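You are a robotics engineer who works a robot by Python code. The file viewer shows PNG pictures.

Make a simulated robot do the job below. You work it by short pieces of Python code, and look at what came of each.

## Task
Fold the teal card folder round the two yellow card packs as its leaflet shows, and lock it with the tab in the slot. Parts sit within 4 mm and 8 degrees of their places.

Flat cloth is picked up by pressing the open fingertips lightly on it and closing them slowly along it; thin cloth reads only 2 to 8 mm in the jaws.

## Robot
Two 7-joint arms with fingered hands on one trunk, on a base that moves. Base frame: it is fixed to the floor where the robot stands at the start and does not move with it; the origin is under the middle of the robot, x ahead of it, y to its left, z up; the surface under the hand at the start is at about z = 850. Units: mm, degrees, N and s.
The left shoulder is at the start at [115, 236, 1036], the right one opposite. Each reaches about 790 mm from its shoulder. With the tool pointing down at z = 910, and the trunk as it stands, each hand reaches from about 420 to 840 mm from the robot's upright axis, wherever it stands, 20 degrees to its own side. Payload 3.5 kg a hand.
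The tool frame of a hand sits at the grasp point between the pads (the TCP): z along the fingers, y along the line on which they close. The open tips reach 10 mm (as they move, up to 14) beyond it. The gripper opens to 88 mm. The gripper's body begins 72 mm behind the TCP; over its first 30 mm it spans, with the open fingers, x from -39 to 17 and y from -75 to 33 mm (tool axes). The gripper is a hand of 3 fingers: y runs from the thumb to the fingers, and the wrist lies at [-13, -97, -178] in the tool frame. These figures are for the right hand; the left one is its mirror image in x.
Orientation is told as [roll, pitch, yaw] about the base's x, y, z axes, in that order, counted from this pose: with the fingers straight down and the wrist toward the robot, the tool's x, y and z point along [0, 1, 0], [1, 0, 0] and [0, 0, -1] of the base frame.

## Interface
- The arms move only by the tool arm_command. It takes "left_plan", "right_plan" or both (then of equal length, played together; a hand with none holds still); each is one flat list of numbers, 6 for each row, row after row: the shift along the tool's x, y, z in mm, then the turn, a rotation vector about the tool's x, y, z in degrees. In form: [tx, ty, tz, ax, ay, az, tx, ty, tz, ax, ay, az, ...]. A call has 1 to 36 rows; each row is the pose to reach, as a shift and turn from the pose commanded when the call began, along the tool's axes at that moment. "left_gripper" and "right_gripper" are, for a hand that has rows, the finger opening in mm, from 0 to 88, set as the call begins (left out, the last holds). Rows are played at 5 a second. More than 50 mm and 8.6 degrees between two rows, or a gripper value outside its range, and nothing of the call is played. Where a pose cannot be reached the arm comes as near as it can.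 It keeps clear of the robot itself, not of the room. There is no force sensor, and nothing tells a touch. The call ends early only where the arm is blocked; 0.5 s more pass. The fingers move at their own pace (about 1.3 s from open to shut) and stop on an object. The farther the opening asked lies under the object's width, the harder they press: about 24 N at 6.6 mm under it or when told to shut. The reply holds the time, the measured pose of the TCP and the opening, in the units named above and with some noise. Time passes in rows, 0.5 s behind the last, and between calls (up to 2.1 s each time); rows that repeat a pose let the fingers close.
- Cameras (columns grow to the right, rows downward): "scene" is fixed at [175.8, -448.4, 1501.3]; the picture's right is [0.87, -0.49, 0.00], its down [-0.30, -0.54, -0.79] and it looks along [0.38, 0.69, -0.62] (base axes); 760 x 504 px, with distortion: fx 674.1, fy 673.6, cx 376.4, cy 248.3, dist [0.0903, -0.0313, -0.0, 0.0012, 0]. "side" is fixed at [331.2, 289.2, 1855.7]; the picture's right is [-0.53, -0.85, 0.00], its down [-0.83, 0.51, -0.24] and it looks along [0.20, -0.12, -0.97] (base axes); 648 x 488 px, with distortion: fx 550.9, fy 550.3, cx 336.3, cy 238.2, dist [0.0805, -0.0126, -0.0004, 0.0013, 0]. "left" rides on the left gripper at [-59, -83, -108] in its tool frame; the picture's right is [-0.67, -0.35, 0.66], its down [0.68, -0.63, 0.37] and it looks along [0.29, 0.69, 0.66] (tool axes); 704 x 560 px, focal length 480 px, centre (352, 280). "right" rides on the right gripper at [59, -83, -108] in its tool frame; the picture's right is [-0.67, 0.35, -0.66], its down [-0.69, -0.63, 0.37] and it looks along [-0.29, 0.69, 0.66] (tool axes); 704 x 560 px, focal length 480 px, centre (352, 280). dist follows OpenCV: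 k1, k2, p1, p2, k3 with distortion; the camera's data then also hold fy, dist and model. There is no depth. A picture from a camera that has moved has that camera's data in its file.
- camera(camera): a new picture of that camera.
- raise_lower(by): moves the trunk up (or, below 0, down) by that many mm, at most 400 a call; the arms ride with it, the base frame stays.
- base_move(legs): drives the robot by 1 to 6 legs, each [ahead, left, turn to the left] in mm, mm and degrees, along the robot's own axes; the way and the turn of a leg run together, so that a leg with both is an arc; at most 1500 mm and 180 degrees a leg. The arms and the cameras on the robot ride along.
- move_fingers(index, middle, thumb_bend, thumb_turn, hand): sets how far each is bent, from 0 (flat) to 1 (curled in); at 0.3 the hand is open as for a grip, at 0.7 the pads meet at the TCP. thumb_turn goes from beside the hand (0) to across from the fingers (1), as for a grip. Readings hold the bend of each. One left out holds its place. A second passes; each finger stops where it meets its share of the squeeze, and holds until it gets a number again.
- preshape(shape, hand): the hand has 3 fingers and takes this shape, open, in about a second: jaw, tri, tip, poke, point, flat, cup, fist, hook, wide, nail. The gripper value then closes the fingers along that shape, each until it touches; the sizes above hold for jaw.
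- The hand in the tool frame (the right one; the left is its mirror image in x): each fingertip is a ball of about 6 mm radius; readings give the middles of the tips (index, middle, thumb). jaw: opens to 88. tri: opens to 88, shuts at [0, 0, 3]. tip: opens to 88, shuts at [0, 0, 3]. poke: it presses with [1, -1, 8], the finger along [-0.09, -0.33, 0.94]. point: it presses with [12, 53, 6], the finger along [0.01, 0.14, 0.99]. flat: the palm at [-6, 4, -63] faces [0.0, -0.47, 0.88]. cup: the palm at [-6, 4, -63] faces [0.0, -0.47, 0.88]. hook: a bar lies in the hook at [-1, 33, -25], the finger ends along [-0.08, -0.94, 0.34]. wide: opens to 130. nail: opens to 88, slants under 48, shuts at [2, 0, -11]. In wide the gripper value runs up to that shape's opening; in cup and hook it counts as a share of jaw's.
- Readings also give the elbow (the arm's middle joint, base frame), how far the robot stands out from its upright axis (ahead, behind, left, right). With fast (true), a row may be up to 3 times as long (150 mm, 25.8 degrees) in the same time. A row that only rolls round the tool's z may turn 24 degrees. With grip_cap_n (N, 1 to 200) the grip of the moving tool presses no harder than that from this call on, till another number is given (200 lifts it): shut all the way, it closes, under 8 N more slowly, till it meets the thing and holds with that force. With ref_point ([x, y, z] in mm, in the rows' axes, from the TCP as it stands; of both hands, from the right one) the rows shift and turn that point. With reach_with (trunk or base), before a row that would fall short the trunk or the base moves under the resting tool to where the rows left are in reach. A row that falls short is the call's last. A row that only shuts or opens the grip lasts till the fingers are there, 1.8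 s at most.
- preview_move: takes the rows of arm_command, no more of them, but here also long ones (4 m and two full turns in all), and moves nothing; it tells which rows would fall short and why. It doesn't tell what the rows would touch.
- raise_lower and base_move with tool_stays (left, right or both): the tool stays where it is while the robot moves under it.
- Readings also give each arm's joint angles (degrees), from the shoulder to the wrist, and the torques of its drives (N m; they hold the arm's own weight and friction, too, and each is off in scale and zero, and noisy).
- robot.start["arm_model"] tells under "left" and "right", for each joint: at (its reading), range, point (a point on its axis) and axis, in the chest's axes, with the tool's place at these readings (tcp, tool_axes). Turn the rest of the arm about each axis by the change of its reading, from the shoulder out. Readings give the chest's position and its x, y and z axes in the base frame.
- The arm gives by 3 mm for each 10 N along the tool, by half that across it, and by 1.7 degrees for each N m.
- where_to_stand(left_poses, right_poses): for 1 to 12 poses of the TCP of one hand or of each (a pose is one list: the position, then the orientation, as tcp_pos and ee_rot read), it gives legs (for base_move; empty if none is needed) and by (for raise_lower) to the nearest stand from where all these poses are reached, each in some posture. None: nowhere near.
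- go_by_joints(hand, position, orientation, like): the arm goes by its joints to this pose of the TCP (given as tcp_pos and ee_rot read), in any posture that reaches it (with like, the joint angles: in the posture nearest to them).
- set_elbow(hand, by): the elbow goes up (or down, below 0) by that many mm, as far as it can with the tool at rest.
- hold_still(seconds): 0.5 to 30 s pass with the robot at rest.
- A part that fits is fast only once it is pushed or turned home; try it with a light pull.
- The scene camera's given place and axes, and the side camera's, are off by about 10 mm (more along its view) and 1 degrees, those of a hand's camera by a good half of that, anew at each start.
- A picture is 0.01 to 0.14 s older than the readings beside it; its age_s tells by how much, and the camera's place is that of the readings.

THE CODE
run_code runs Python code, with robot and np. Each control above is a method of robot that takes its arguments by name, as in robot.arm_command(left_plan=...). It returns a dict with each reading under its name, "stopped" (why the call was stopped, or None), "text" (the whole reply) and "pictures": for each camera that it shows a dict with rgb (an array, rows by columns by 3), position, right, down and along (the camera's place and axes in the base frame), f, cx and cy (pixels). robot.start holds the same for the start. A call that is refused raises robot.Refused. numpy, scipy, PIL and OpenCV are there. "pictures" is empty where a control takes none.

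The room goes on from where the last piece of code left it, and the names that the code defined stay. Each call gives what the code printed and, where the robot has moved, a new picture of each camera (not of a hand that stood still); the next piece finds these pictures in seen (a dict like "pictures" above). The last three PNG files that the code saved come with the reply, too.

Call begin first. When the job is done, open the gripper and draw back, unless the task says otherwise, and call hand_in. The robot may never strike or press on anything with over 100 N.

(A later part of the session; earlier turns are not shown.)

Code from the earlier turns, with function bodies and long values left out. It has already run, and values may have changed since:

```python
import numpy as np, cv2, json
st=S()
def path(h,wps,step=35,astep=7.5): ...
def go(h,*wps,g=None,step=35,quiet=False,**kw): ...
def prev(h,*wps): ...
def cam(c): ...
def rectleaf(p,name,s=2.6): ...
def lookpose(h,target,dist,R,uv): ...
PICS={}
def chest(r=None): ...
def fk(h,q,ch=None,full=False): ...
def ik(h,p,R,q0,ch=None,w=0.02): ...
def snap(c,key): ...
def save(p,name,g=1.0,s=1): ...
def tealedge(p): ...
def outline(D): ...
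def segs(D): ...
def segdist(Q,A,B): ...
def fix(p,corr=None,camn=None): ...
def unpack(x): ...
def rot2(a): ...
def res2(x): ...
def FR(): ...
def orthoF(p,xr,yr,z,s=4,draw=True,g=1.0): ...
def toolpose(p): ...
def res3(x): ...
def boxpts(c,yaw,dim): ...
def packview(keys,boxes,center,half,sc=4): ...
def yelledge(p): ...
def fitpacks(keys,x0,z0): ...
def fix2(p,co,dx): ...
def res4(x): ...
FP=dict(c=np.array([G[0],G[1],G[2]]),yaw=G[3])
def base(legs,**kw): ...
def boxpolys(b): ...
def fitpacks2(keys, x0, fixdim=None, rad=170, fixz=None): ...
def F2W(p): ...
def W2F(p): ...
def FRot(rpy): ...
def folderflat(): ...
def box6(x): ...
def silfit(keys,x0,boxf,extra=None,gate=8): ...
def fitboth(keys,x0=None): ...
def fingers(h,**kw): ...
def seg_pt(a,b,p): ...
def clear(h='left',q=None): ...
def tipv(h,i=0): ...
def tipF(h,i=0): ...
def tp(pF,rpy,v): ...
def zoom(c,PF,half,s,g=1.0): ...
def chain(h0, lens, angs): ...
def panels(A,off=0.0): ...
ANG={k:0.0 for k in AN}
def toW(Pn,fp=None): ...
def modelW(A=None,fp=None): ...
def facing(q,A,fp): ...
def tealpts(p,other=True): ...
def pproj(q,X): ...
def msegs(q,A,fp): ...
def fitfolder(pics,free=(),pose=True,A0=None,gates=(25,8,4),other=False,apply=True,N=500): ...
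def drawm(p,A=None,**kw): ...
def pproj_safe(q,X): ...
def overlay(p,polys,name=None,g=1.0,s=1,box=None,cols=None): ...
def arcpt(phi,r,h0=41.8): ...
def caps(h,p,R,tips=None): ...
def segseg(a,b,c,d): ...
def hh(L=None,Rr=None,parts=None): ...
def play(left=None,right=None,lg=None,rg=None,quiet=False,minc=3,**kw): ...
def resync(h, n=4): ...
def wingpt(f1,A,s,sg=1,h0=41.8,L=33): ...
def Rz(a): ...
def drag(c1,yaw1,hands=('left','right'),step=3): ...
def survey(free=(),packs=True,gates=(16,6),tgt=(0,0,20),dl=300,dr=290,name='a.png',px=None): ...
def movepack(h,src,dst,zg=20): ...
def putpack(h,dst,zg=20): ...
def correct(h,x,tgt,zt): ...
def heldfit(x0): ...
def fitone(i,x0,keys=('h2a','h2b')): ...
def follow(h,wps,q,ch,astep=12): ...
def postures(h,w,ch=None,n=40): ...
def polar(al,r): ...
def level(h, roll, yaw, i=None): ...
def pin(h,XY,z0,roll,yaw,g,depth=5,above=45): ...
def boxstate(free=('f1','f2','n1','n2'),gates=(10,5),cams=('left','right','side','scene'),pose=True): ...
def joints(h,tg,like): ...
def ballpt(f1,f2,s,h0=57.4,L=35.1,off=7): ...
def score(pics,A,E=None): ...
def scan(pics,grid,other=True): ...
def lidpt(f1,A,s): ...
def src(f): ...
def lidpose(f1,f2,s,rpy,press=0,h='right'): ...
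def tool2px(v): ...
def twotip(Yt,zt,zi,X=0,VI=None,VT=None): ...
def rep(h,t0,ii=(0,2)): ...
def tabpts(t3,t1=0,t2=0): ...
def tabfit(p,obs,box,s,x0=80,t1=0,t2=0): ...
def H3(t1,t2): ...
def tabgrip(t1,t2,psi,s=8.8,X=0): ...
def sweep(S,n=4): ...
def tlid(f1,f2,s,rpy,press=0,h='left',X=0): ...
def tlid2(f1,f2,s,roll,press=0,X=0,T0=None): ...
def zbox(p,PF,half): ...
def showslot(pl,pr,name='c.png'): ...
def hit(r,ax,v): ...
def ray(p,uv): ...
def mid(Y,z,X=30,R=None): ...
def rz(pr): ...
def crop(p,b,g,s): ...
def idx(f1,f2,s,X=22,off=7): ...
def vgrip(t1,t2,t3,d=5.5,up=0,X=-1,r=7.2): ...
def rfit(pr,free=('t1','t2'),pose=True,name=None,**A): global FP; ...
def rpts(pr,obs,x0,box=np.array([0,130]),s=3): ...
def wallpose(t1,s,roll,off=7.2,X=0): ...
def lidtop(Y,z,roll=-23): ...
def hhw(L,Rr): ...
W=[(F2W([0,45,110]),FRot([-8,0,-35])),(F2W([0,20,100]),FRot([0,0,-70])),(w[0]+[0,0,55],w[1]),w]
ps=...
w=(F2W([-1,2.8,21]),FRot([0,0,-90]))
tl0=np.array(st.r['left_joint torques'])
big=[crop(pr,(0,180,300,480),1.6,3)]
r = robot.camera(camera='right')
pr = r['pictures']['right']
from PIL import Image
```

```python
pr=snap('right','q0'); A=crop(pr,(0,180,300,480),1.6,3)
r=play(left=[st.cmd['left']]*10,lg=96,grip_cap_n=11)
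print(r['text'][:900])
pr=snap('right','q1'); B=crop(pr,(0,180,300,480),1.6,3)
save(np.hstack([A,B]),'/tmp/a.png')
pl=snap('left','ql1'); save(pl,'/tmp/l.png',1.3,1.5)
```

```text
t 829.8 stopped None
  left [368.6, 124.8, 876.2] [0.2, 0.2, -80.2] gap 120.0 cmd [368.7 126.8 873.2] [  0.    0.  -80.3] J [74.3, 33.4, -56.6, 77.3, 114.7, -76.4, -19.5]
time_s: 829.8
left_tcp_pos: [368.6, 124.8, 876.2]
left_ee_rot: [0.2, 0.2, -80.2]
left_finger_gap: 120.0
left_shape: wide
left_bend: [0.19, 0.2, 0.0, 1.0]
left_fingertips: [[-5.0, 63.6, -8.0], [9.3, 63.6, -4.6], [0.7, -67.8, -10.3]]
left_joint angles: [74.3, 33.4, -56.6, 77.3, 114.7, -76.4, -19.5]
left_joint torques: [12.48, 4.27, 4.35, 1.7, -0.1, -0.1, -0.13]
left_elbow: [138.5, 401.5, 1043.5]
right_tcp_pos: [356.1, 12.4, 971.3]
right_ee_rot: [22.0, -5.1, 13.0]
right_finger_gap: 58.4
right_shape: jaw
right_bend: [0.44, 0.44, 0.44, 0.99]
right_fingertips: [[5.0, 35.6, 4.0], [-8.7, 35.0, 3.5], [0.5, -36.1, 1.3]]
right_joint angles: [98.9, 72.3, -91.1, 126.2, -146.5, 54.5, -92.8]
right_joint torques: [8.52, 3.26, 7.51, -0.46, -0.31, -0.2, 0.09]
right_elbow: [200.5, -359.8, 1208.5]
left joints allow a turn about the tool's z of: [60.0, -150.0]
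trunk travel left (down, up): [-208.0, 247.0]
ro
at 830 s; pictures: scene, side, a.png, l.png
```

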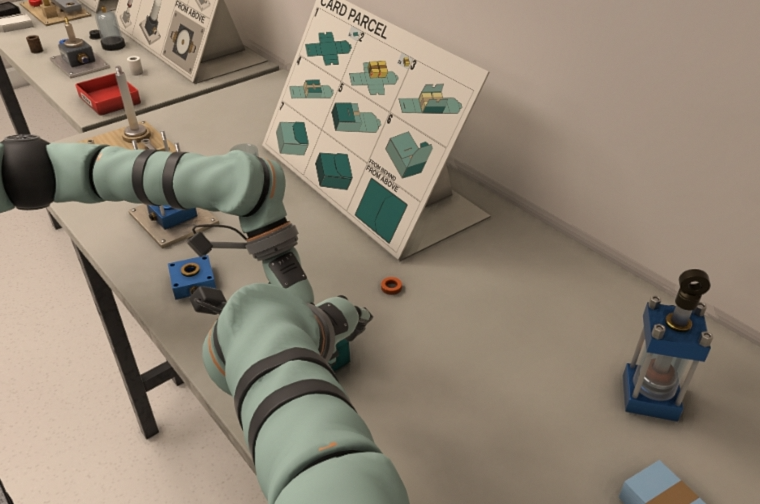

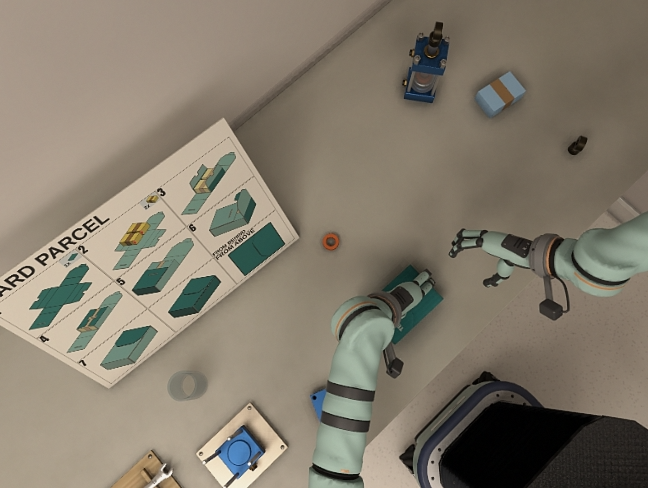

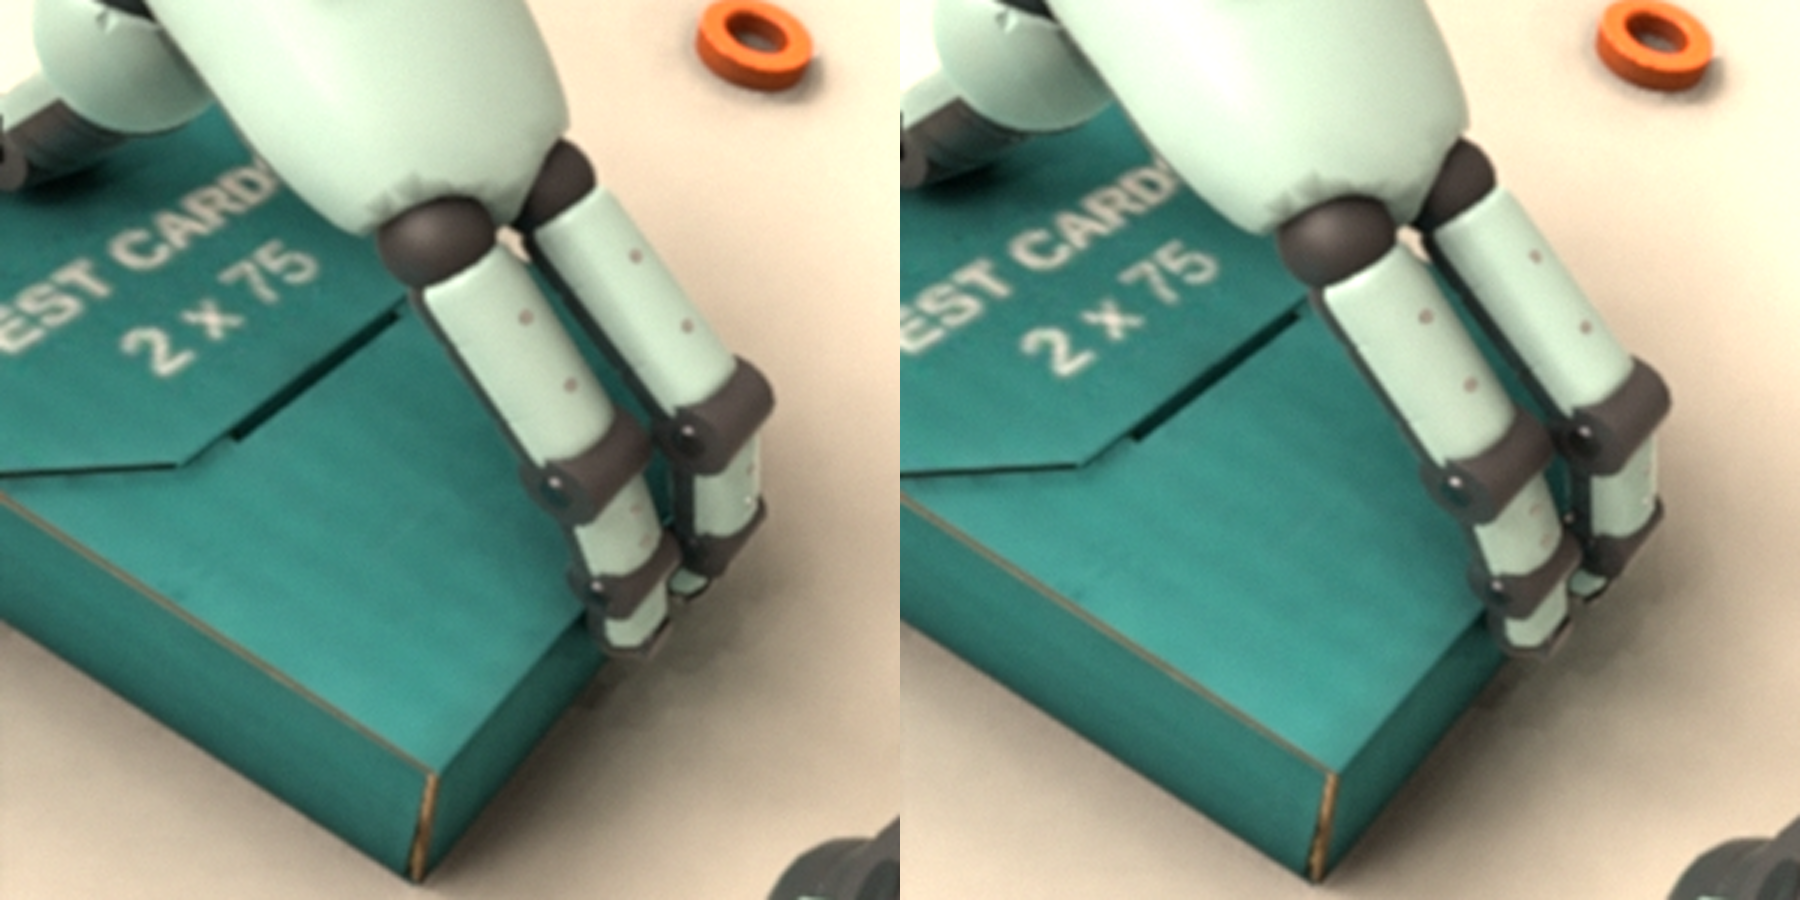

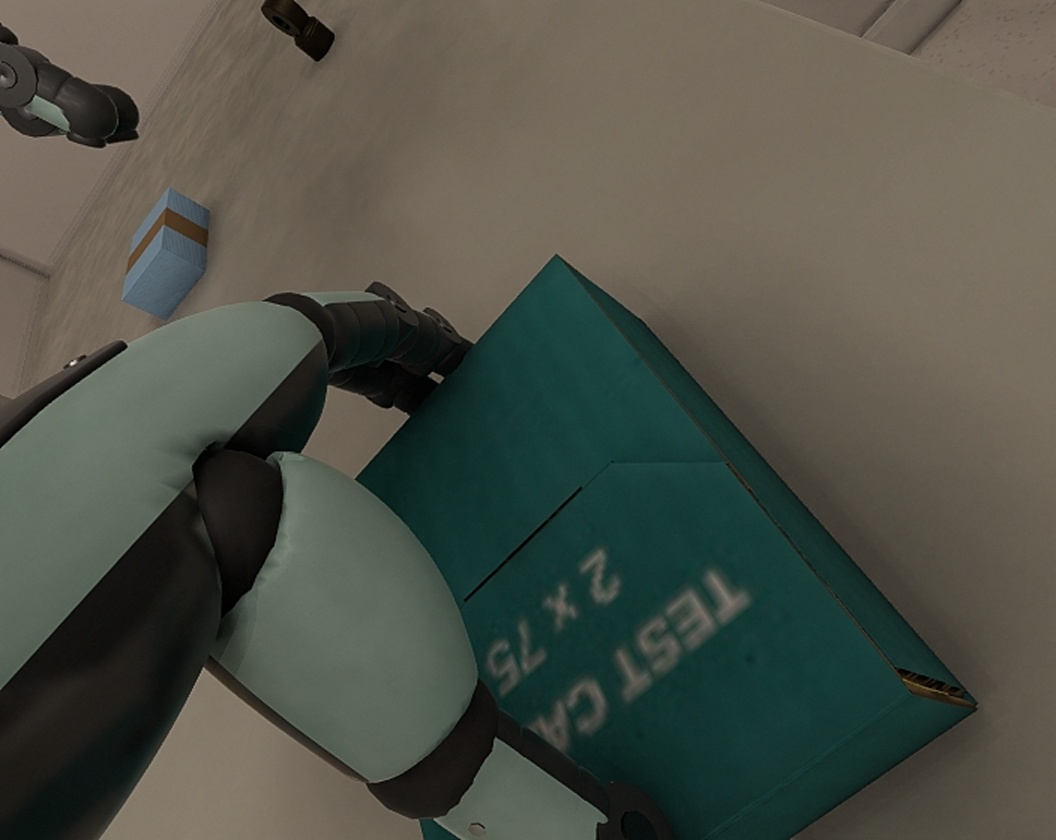

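```python
r=play(left=[st.cmd['left']]*10,lg=90,grip_cap_n=16,quiet=True)
print([l for l in r['text'].split('\n') if l.startswith('left_')][:6])
pr=snap('right','q2'); C=crop(pr,(0,180,300,480),1.6,3)
pl2=snap('left','ql2')
save(np.hstack([B,C]),'/tmp/a.png')
save(np.hstack([crop(PICS['ql1'],(400,300,704,560),2.2,3),crop(pl2,(400,300,704,560),2.2,3)]),'/tmp/l.png')
print(ANG)
```

```text
['left_tcp_pos: [368.5, 124.7, 876.3]', 'left_ee_rot: [0.2, 0.1, -80.3]', 'left_finger_gap: 119.4', 'left_shape: wide', 'left_bend: [0.19, 0.2, 0.0, 1.0]', 'left_fingertips: [[-5.4, 64.0, -6.4], [9.3, 63.6, -4.6], [0.7, -67.8, -10.3]]']
{'f1': 93, 'f2': 87, 'n1': 88.5, 'n2': 91, 's1': 91.5, 's2': 86.5, 't1': np.float64(89.32586288012882), 't2': np.float64(23.218051839224422), 't3': 55}
at 832 s; pictures: scene, side, a.png, l.png
```

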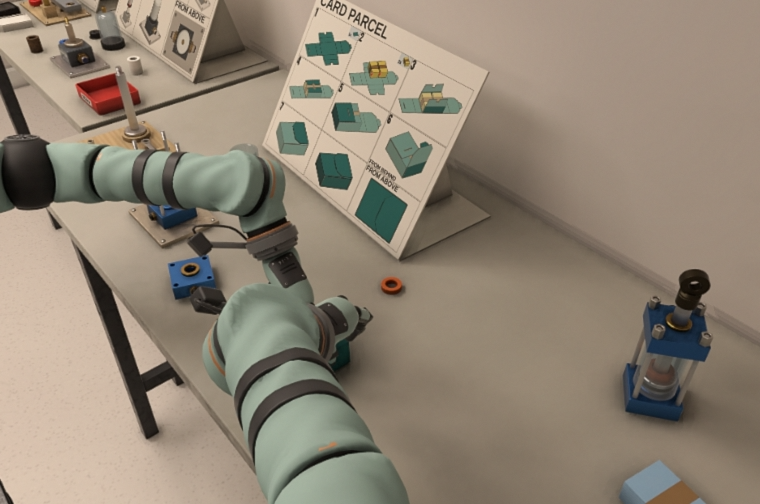

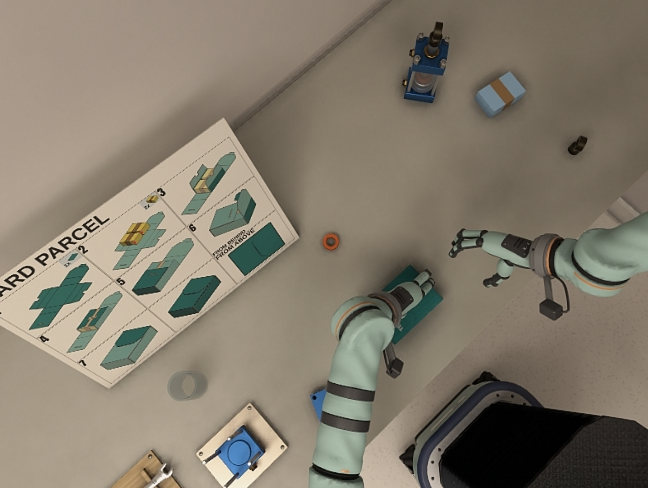

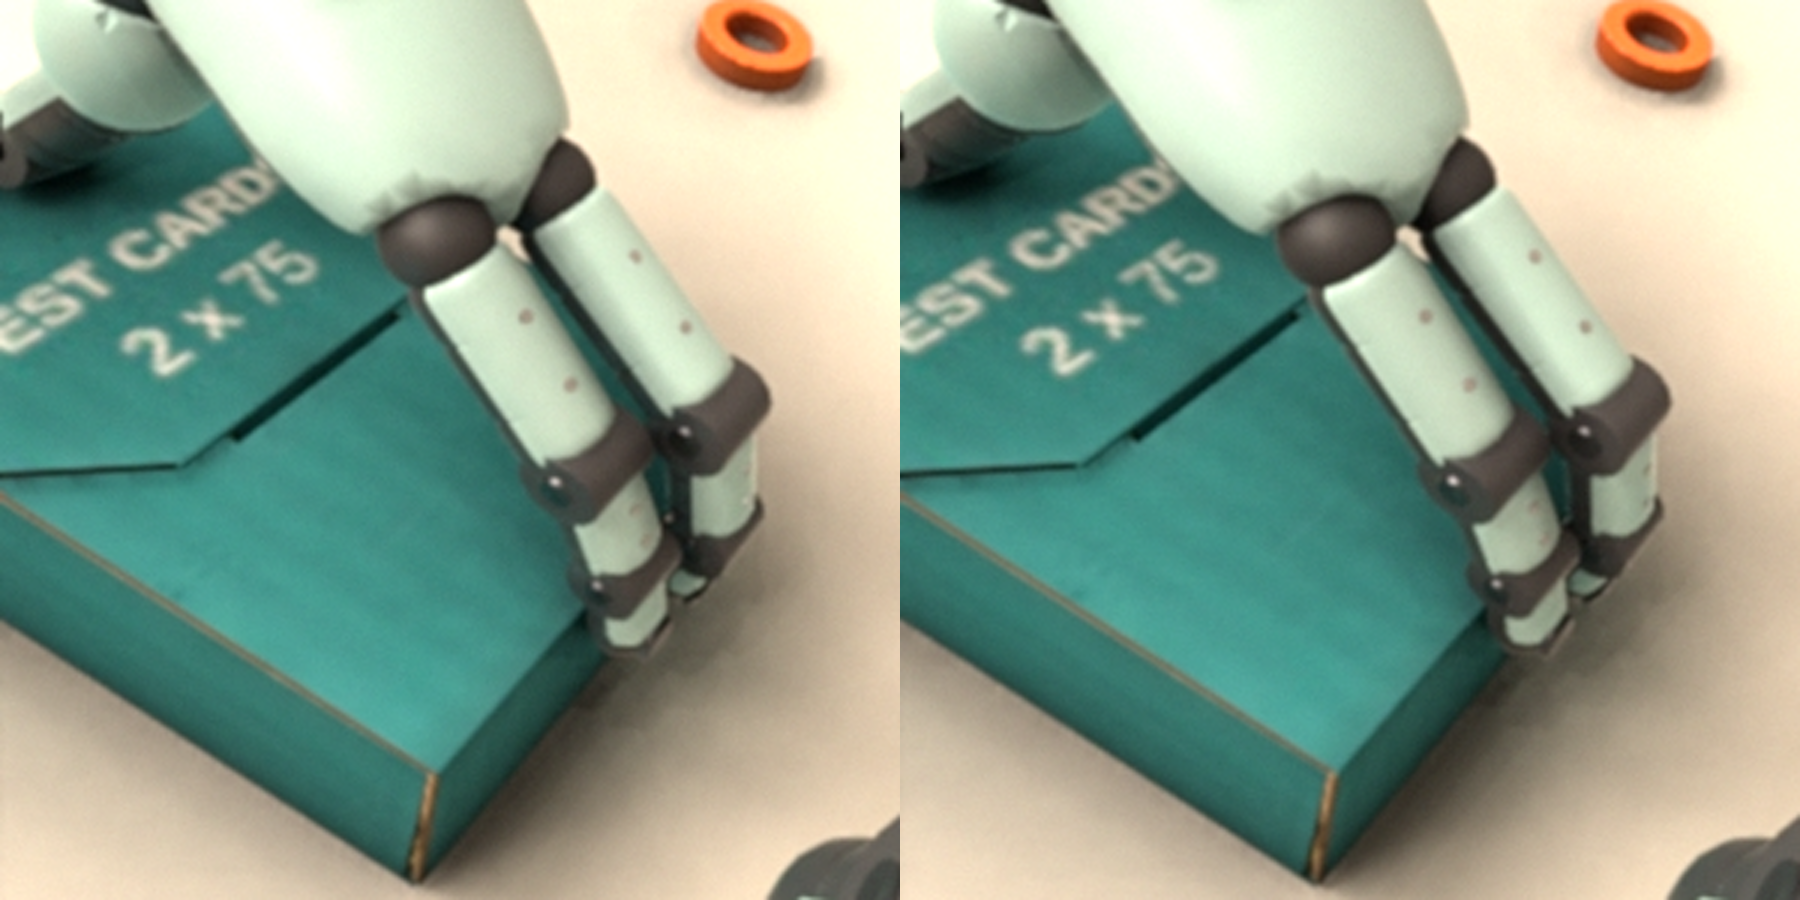

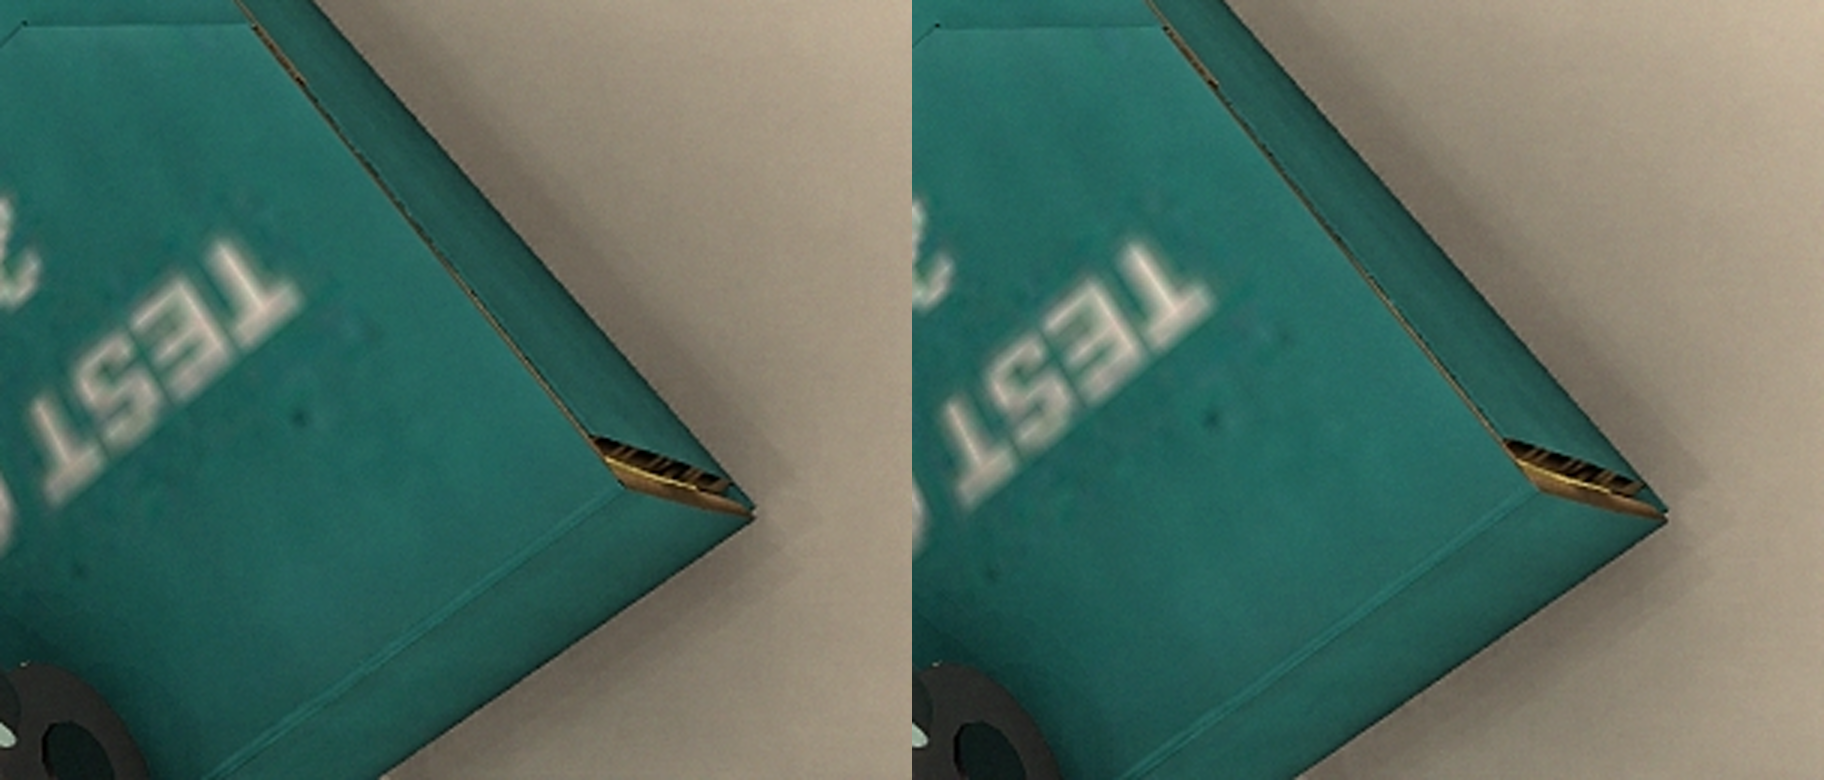

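```python
ANG.update(t1=88,t2=92,t3=60,s1=91.5,s2=88)
fitfolder([pl2],('t1',),gates=(10,5,3),other=True,pose=True)
o=drawm(pl2,name='/tmp/l.png',s=2.4,g=2.0)
save(crop(pl2,(290,290,430,420),2.5,8),'/tmp/a.png')
print(FP,ANG)
```

```text
folder [370.5 124.5 852.2] 9.6 {'t1': 87.2} n [500] med 0.07
{'c': array([370.5, 124.5, 852.2]), 'yaw': np.float64(9.645544656336673)} {'f1': 93, 'f2': 87, 'n1': 88.5, 'n2': 91, 's1': 91.5, 's2': 88, 't1': np.float64(87.15470612100846), 't2': 92, 't3': 60}
at 832 s; pictures: l.png, a.png
```

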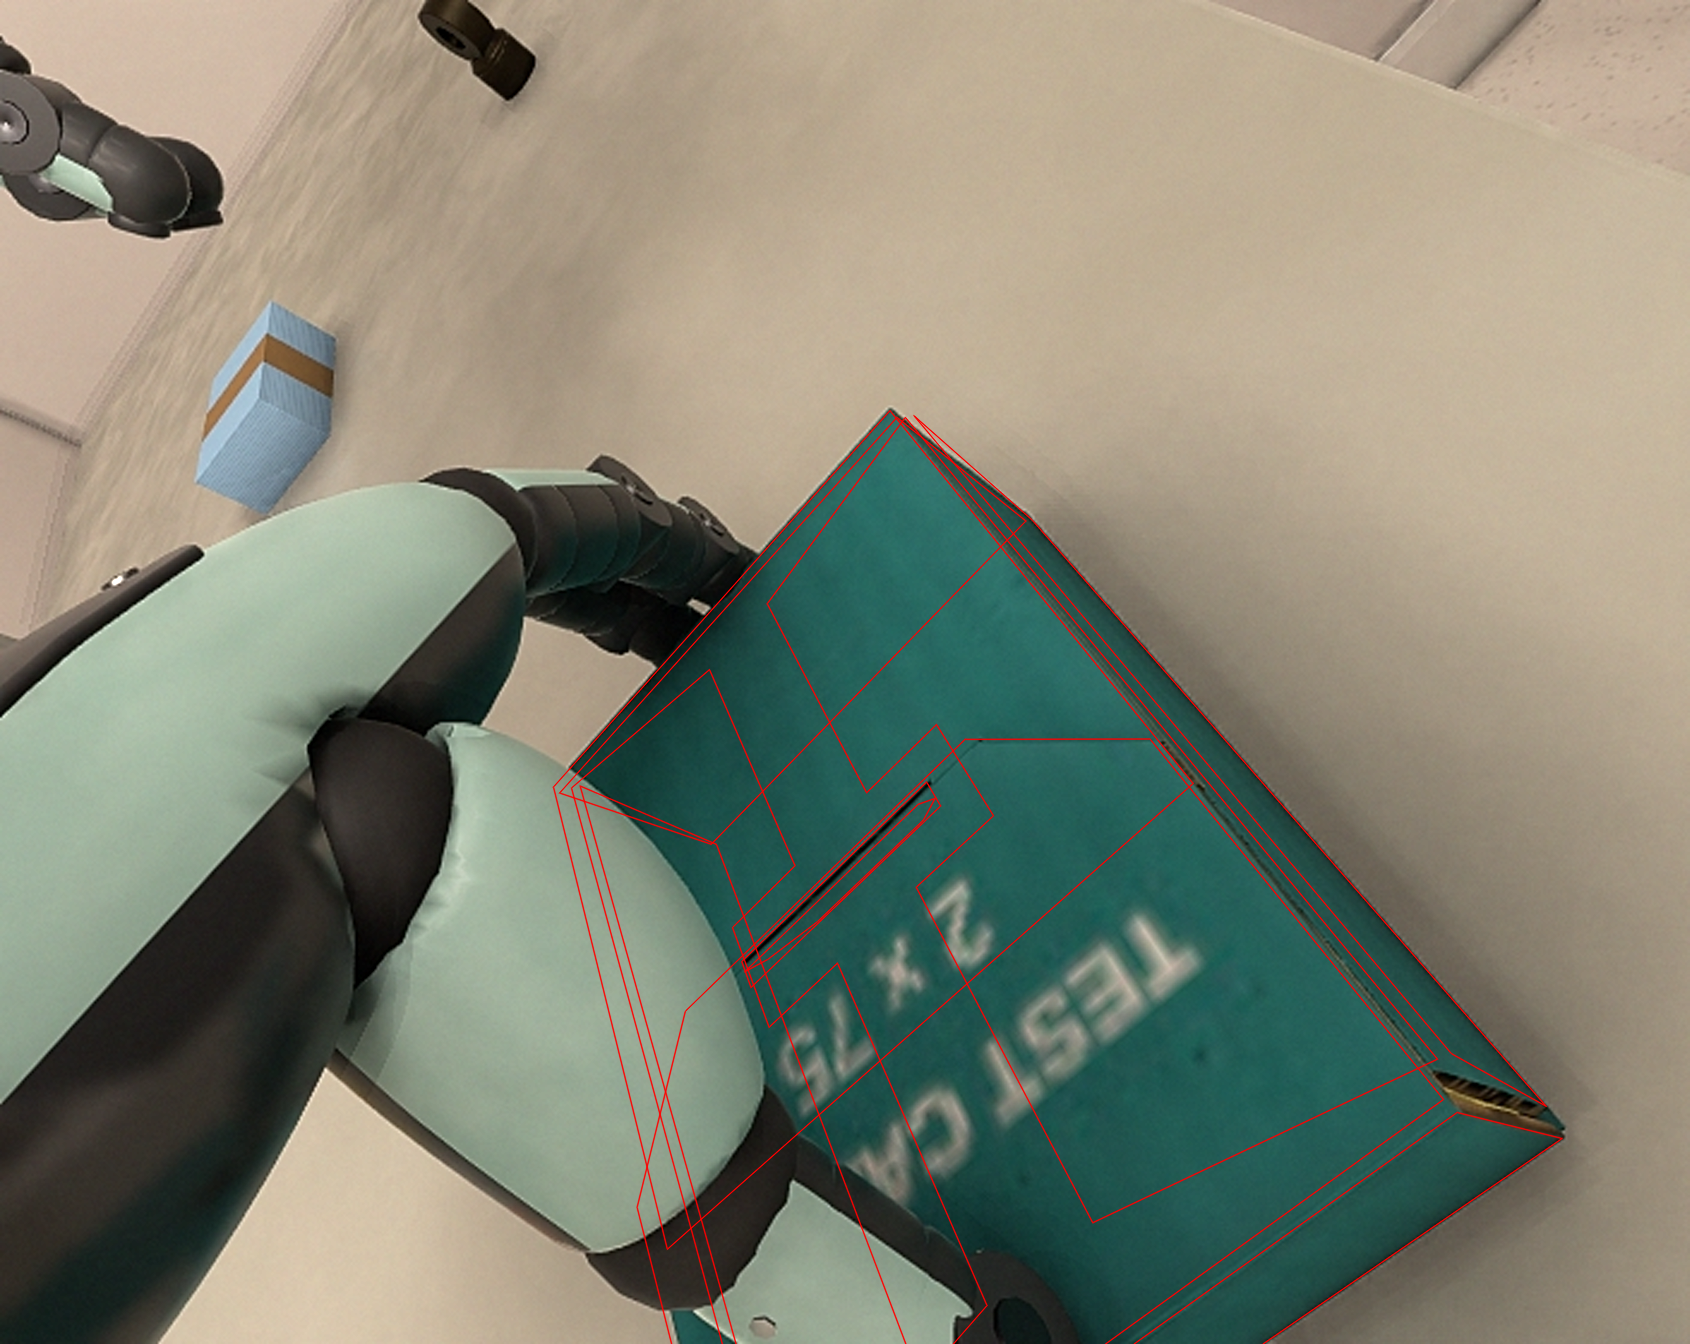

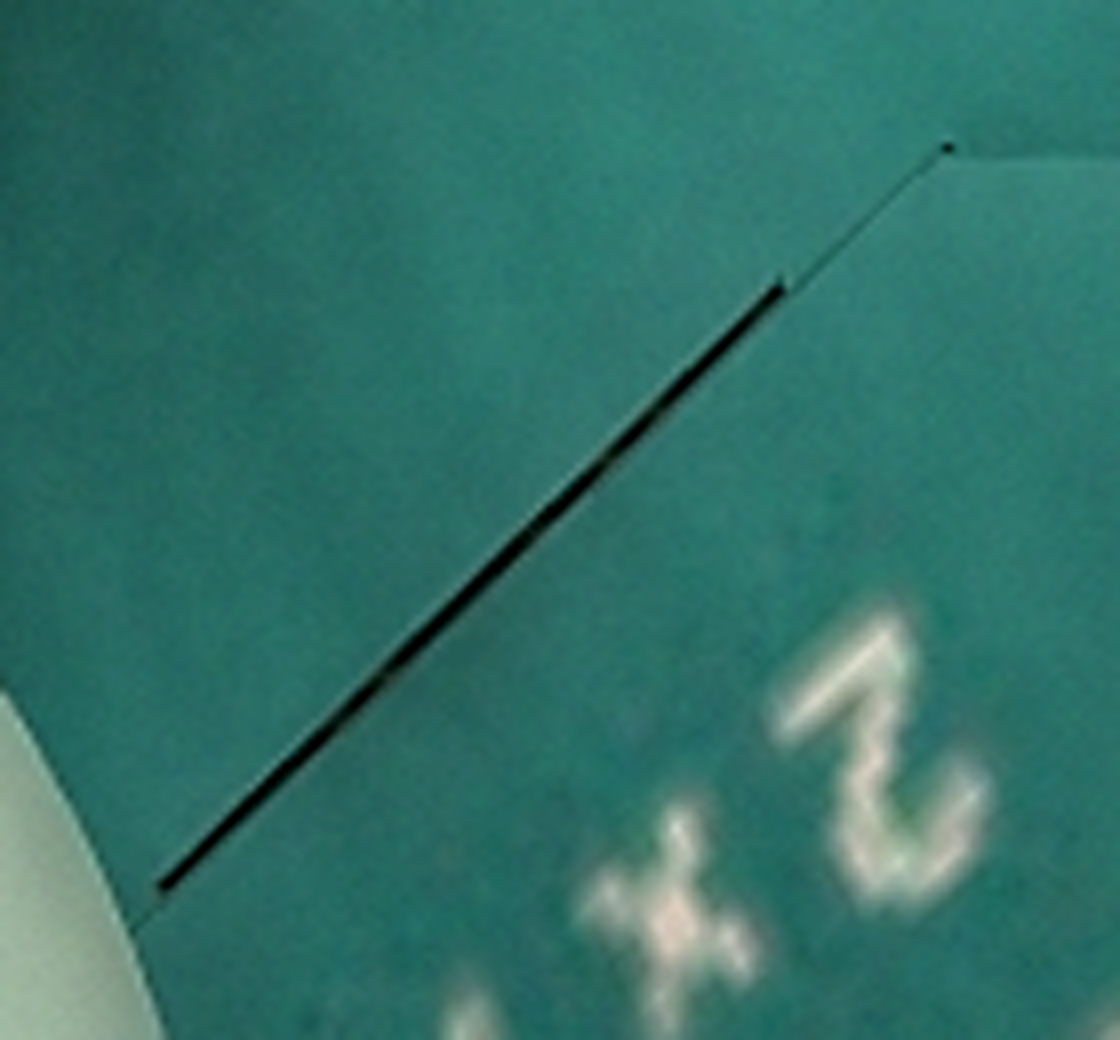

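```python
def avg(c,n=6):
    ps=[snap(c,'tmp') for _ in range(n)]
    p=dict(ps[-1]);p['rgb']=np.mean([q['rgb'].astype(float) for q in ps],0);return p
pa=avg('right',8)
def gam(p,b,s,g=0.5,k=1.0):
    im=p['rgb'][b[1]:b[3],b[0]:b[2]].astype(float)/255
    im=np.clip((im*k)**g*255,0,255).astype(np.uint8)
    return cv2.resize(im,None,fx=s,fy=s,interpolation=cv2.INTER_CUBIC)
save(gam(pa,(40,260,160,350),12,0.55,2.0),'/tmp/a.png')
print(W2F(fix(pa)['position']), st.r['time_s'])
```

```text
[-130.1 -101.   236.2] 832.0
at 832 s; pictures: a.png
```

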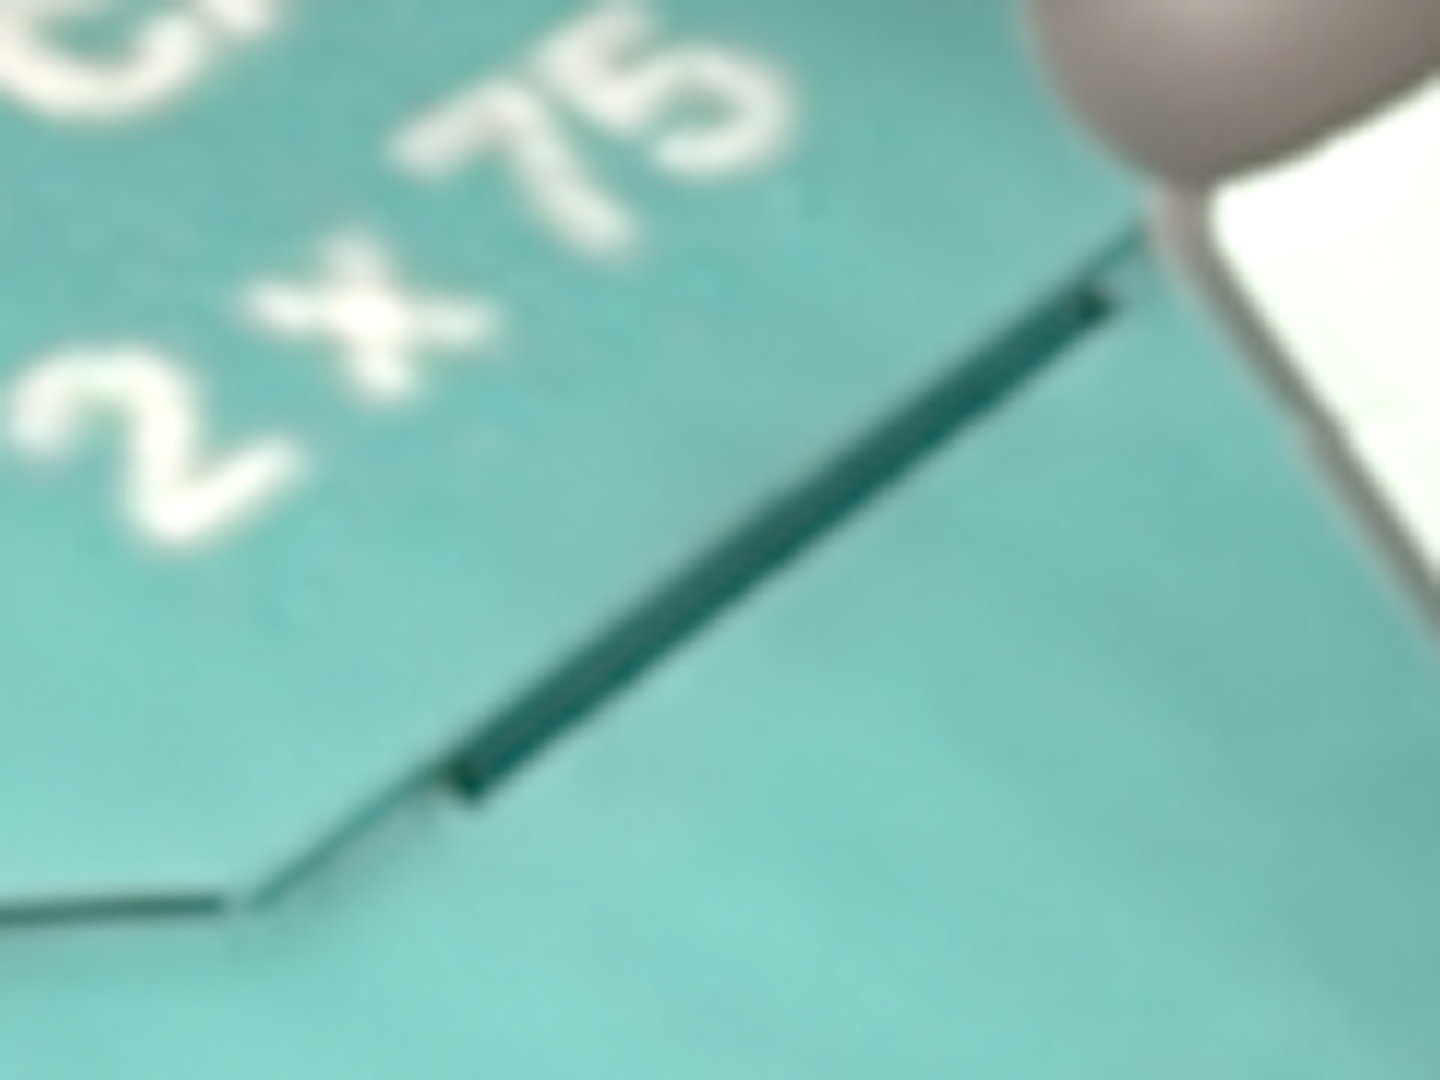

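```python
r=robot.move_fingers(index=0.27,middle=0.27,thumb_bend=0.1,hand='left')
st.r=r
print([l for l in r['text'].split('\n') if l.startswith('left_')][:8], r['stopped'])
pa2=avg('right',4); pl3=avg('left',3)
save(np.hstack([gam(pa,(0,180,300,480),3,0.8,1.6),gam(pa2,(0,180,300,480),3,0.8,1.6)]),'/tmp/a.png')
save(np.hstack([crop(pl2,(290,280,704,560),2.2,2.2),crop(pl3,(290,280,704,560),2.2,2.2)]),'/tmp/l.png')
```

```text
['left_tcp_pos: [368.7, 125.2, 876.0]', 'left_ee_rot: [0.2, -0.1, -80.2]', 'left_finger_gap: 115.6', 'left_shape: fingers', 'left_bend: [0.18, 0.2, 0.0, 1.0]', 'left_fingertips: [[-6.3, 65.2, -6.9], [9.1, 65.0, -3.1], [3.4, -64.9, -7.7]]', 'left_joint angles: [74.2, 33.5, -56.4, 77.4, 114.7, -76.3, -19.5]', 'left_joint torques: [11.89, 3.46, 3.49, 1.24, -0.2, -0.29, -0.19]'] None
at 833 s; pictures: scene, left, side, a.png, l.png
```

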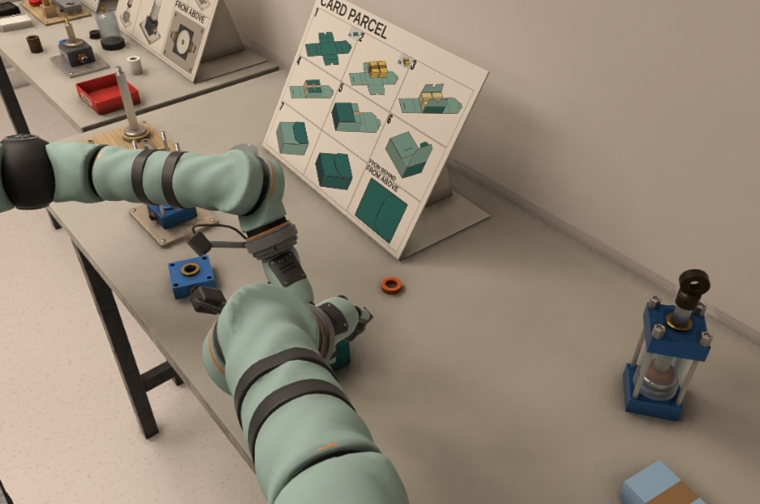

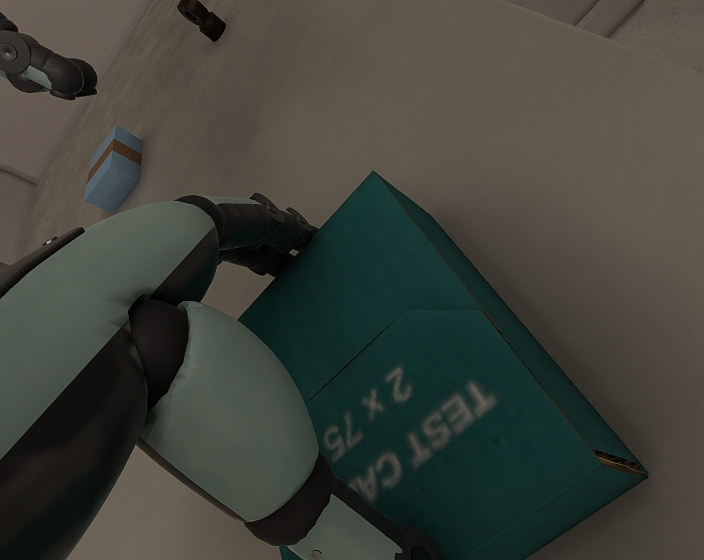

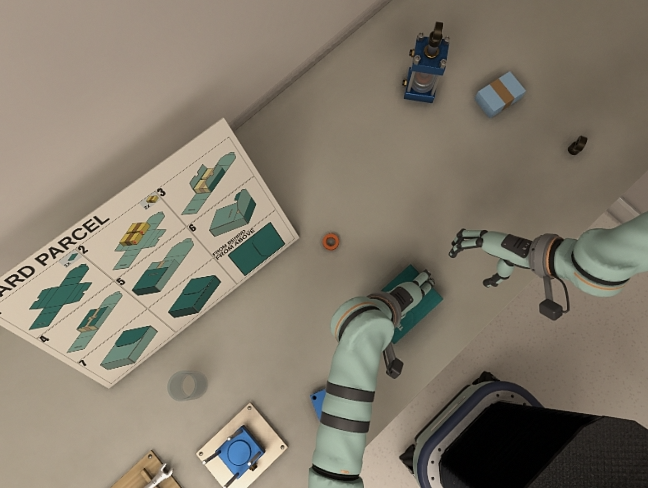

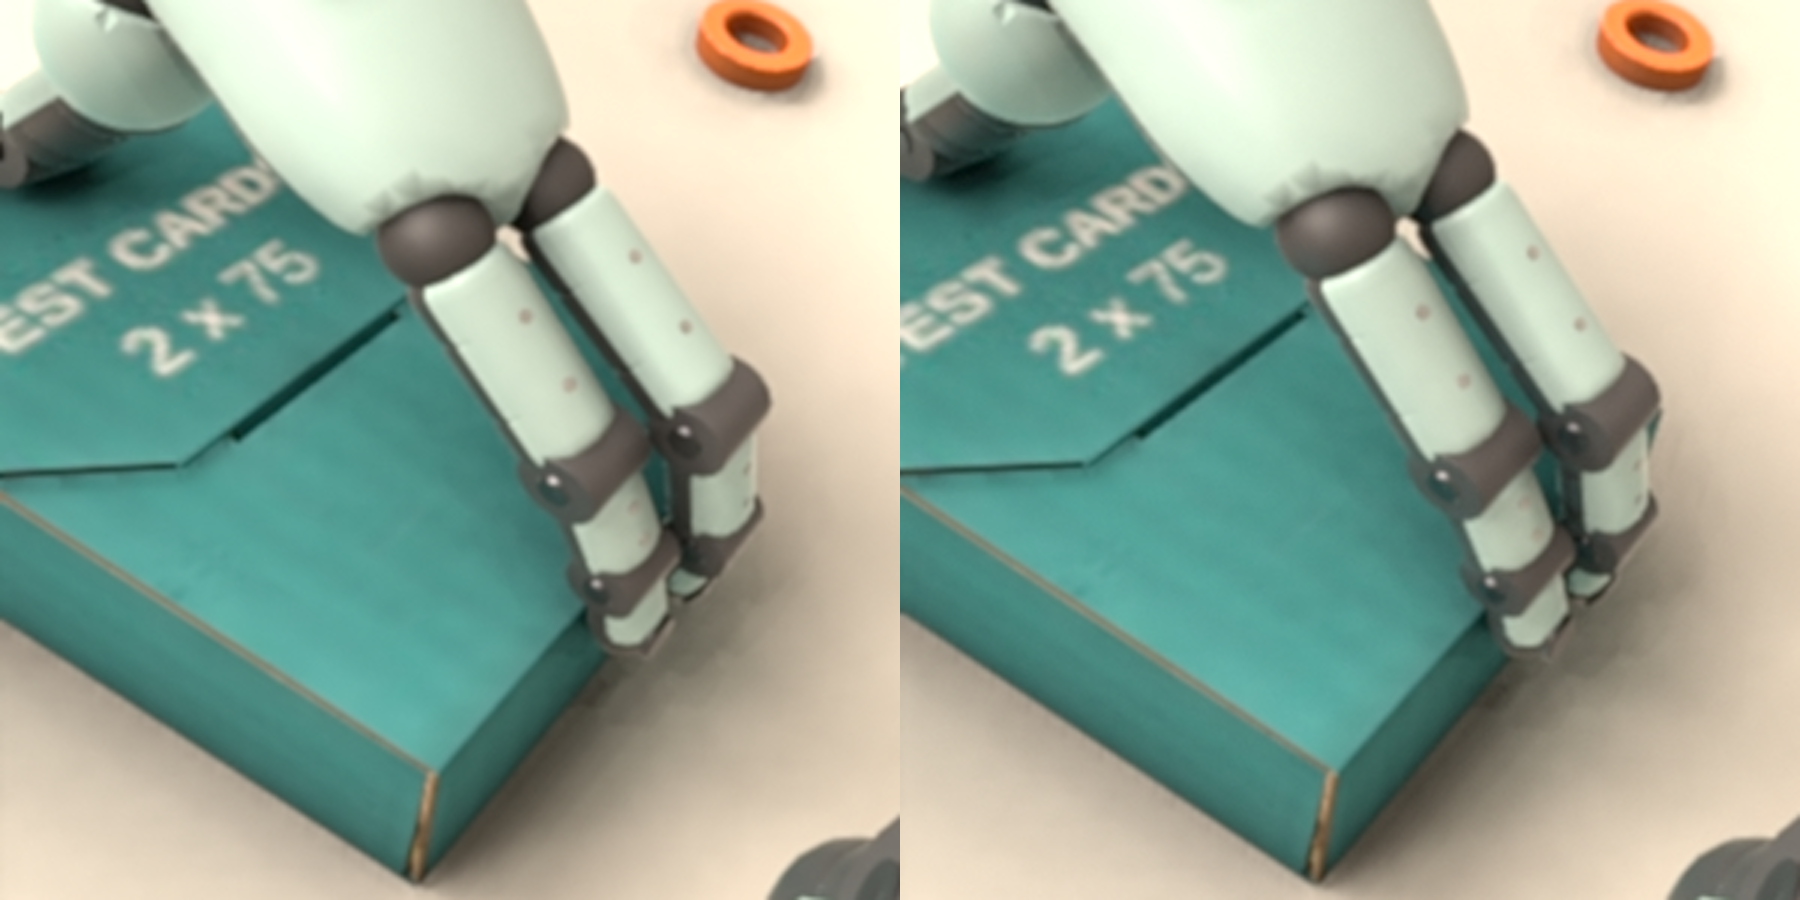

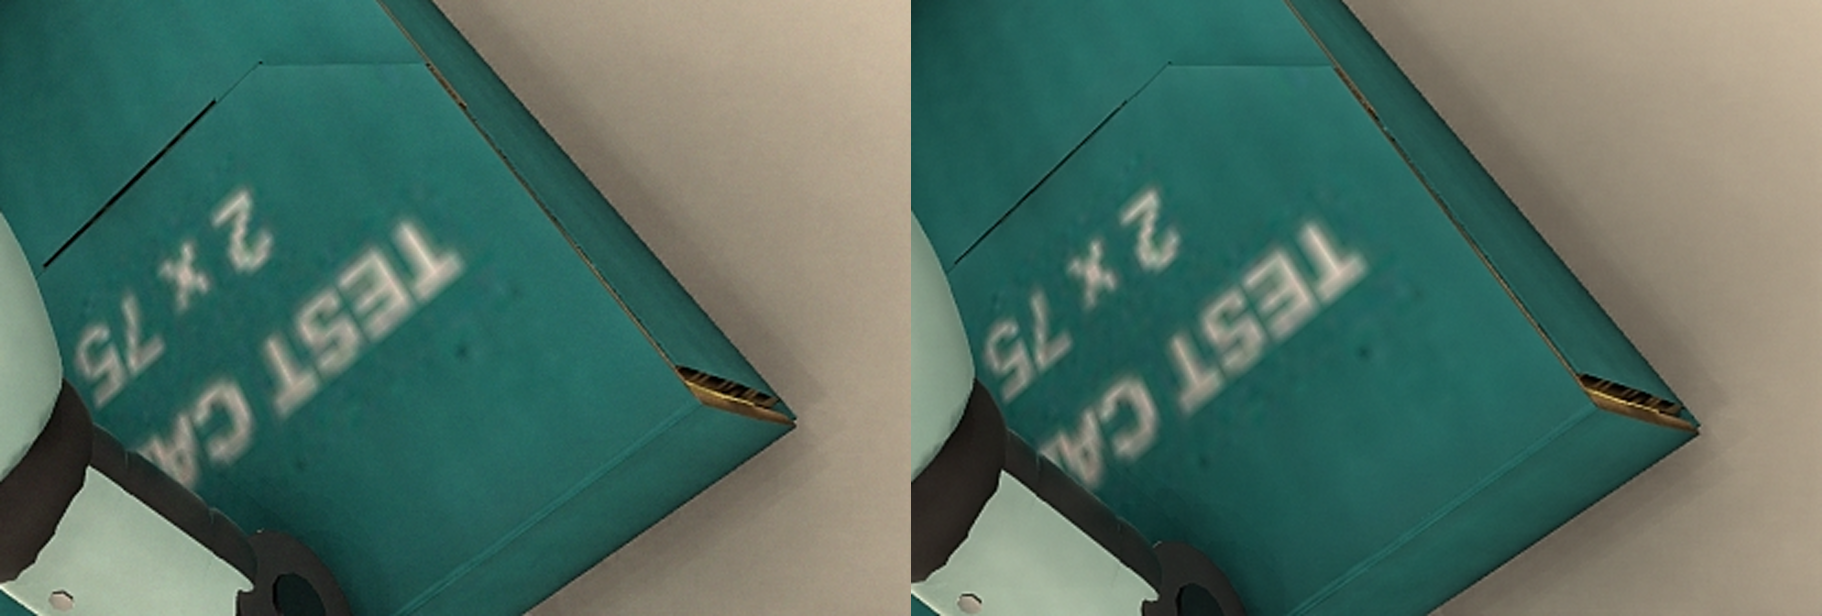

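```python
r=fingers('left',index=0.34,middle=0.34,thumb_bend=0.25)
print([l for l in r['text'].split('\n') if l.startswith('left_')][:3])
pa3=avg('right',4); pl4=avg('left',3)
save(np.hstack([gam(pa2,(0,180,300,480),3,0.8,1.6),gam(pa3,(0,180,300,480),3,0.8,1.6)]),'/tmp/a.png')
save(np.hstack([crop(pl3,(290,280,704,560),2.2,2.2),crop(pl4,(290,280,704,560),2.2,2.2)]),'/tmp/l.png')
```

```text
left {'index': 0.34, 'middle': 0.34, 'thumb_bend': 0.25} [[-5.3, 65.7, -6.9], [9.5, 64.0, -2.6], [6.4, -64.9, -7.3]] [0.16, 0.2, 0.0, 1.0] None
['left_tcp_pos: [369.9, 126.8, 876.4]', 'left_ee_rot: [0.2, -0.2, -80.2]', 'left_finger_gap: 116.6']
at 834 s; pictures: scene, side, a.png, l.png
```

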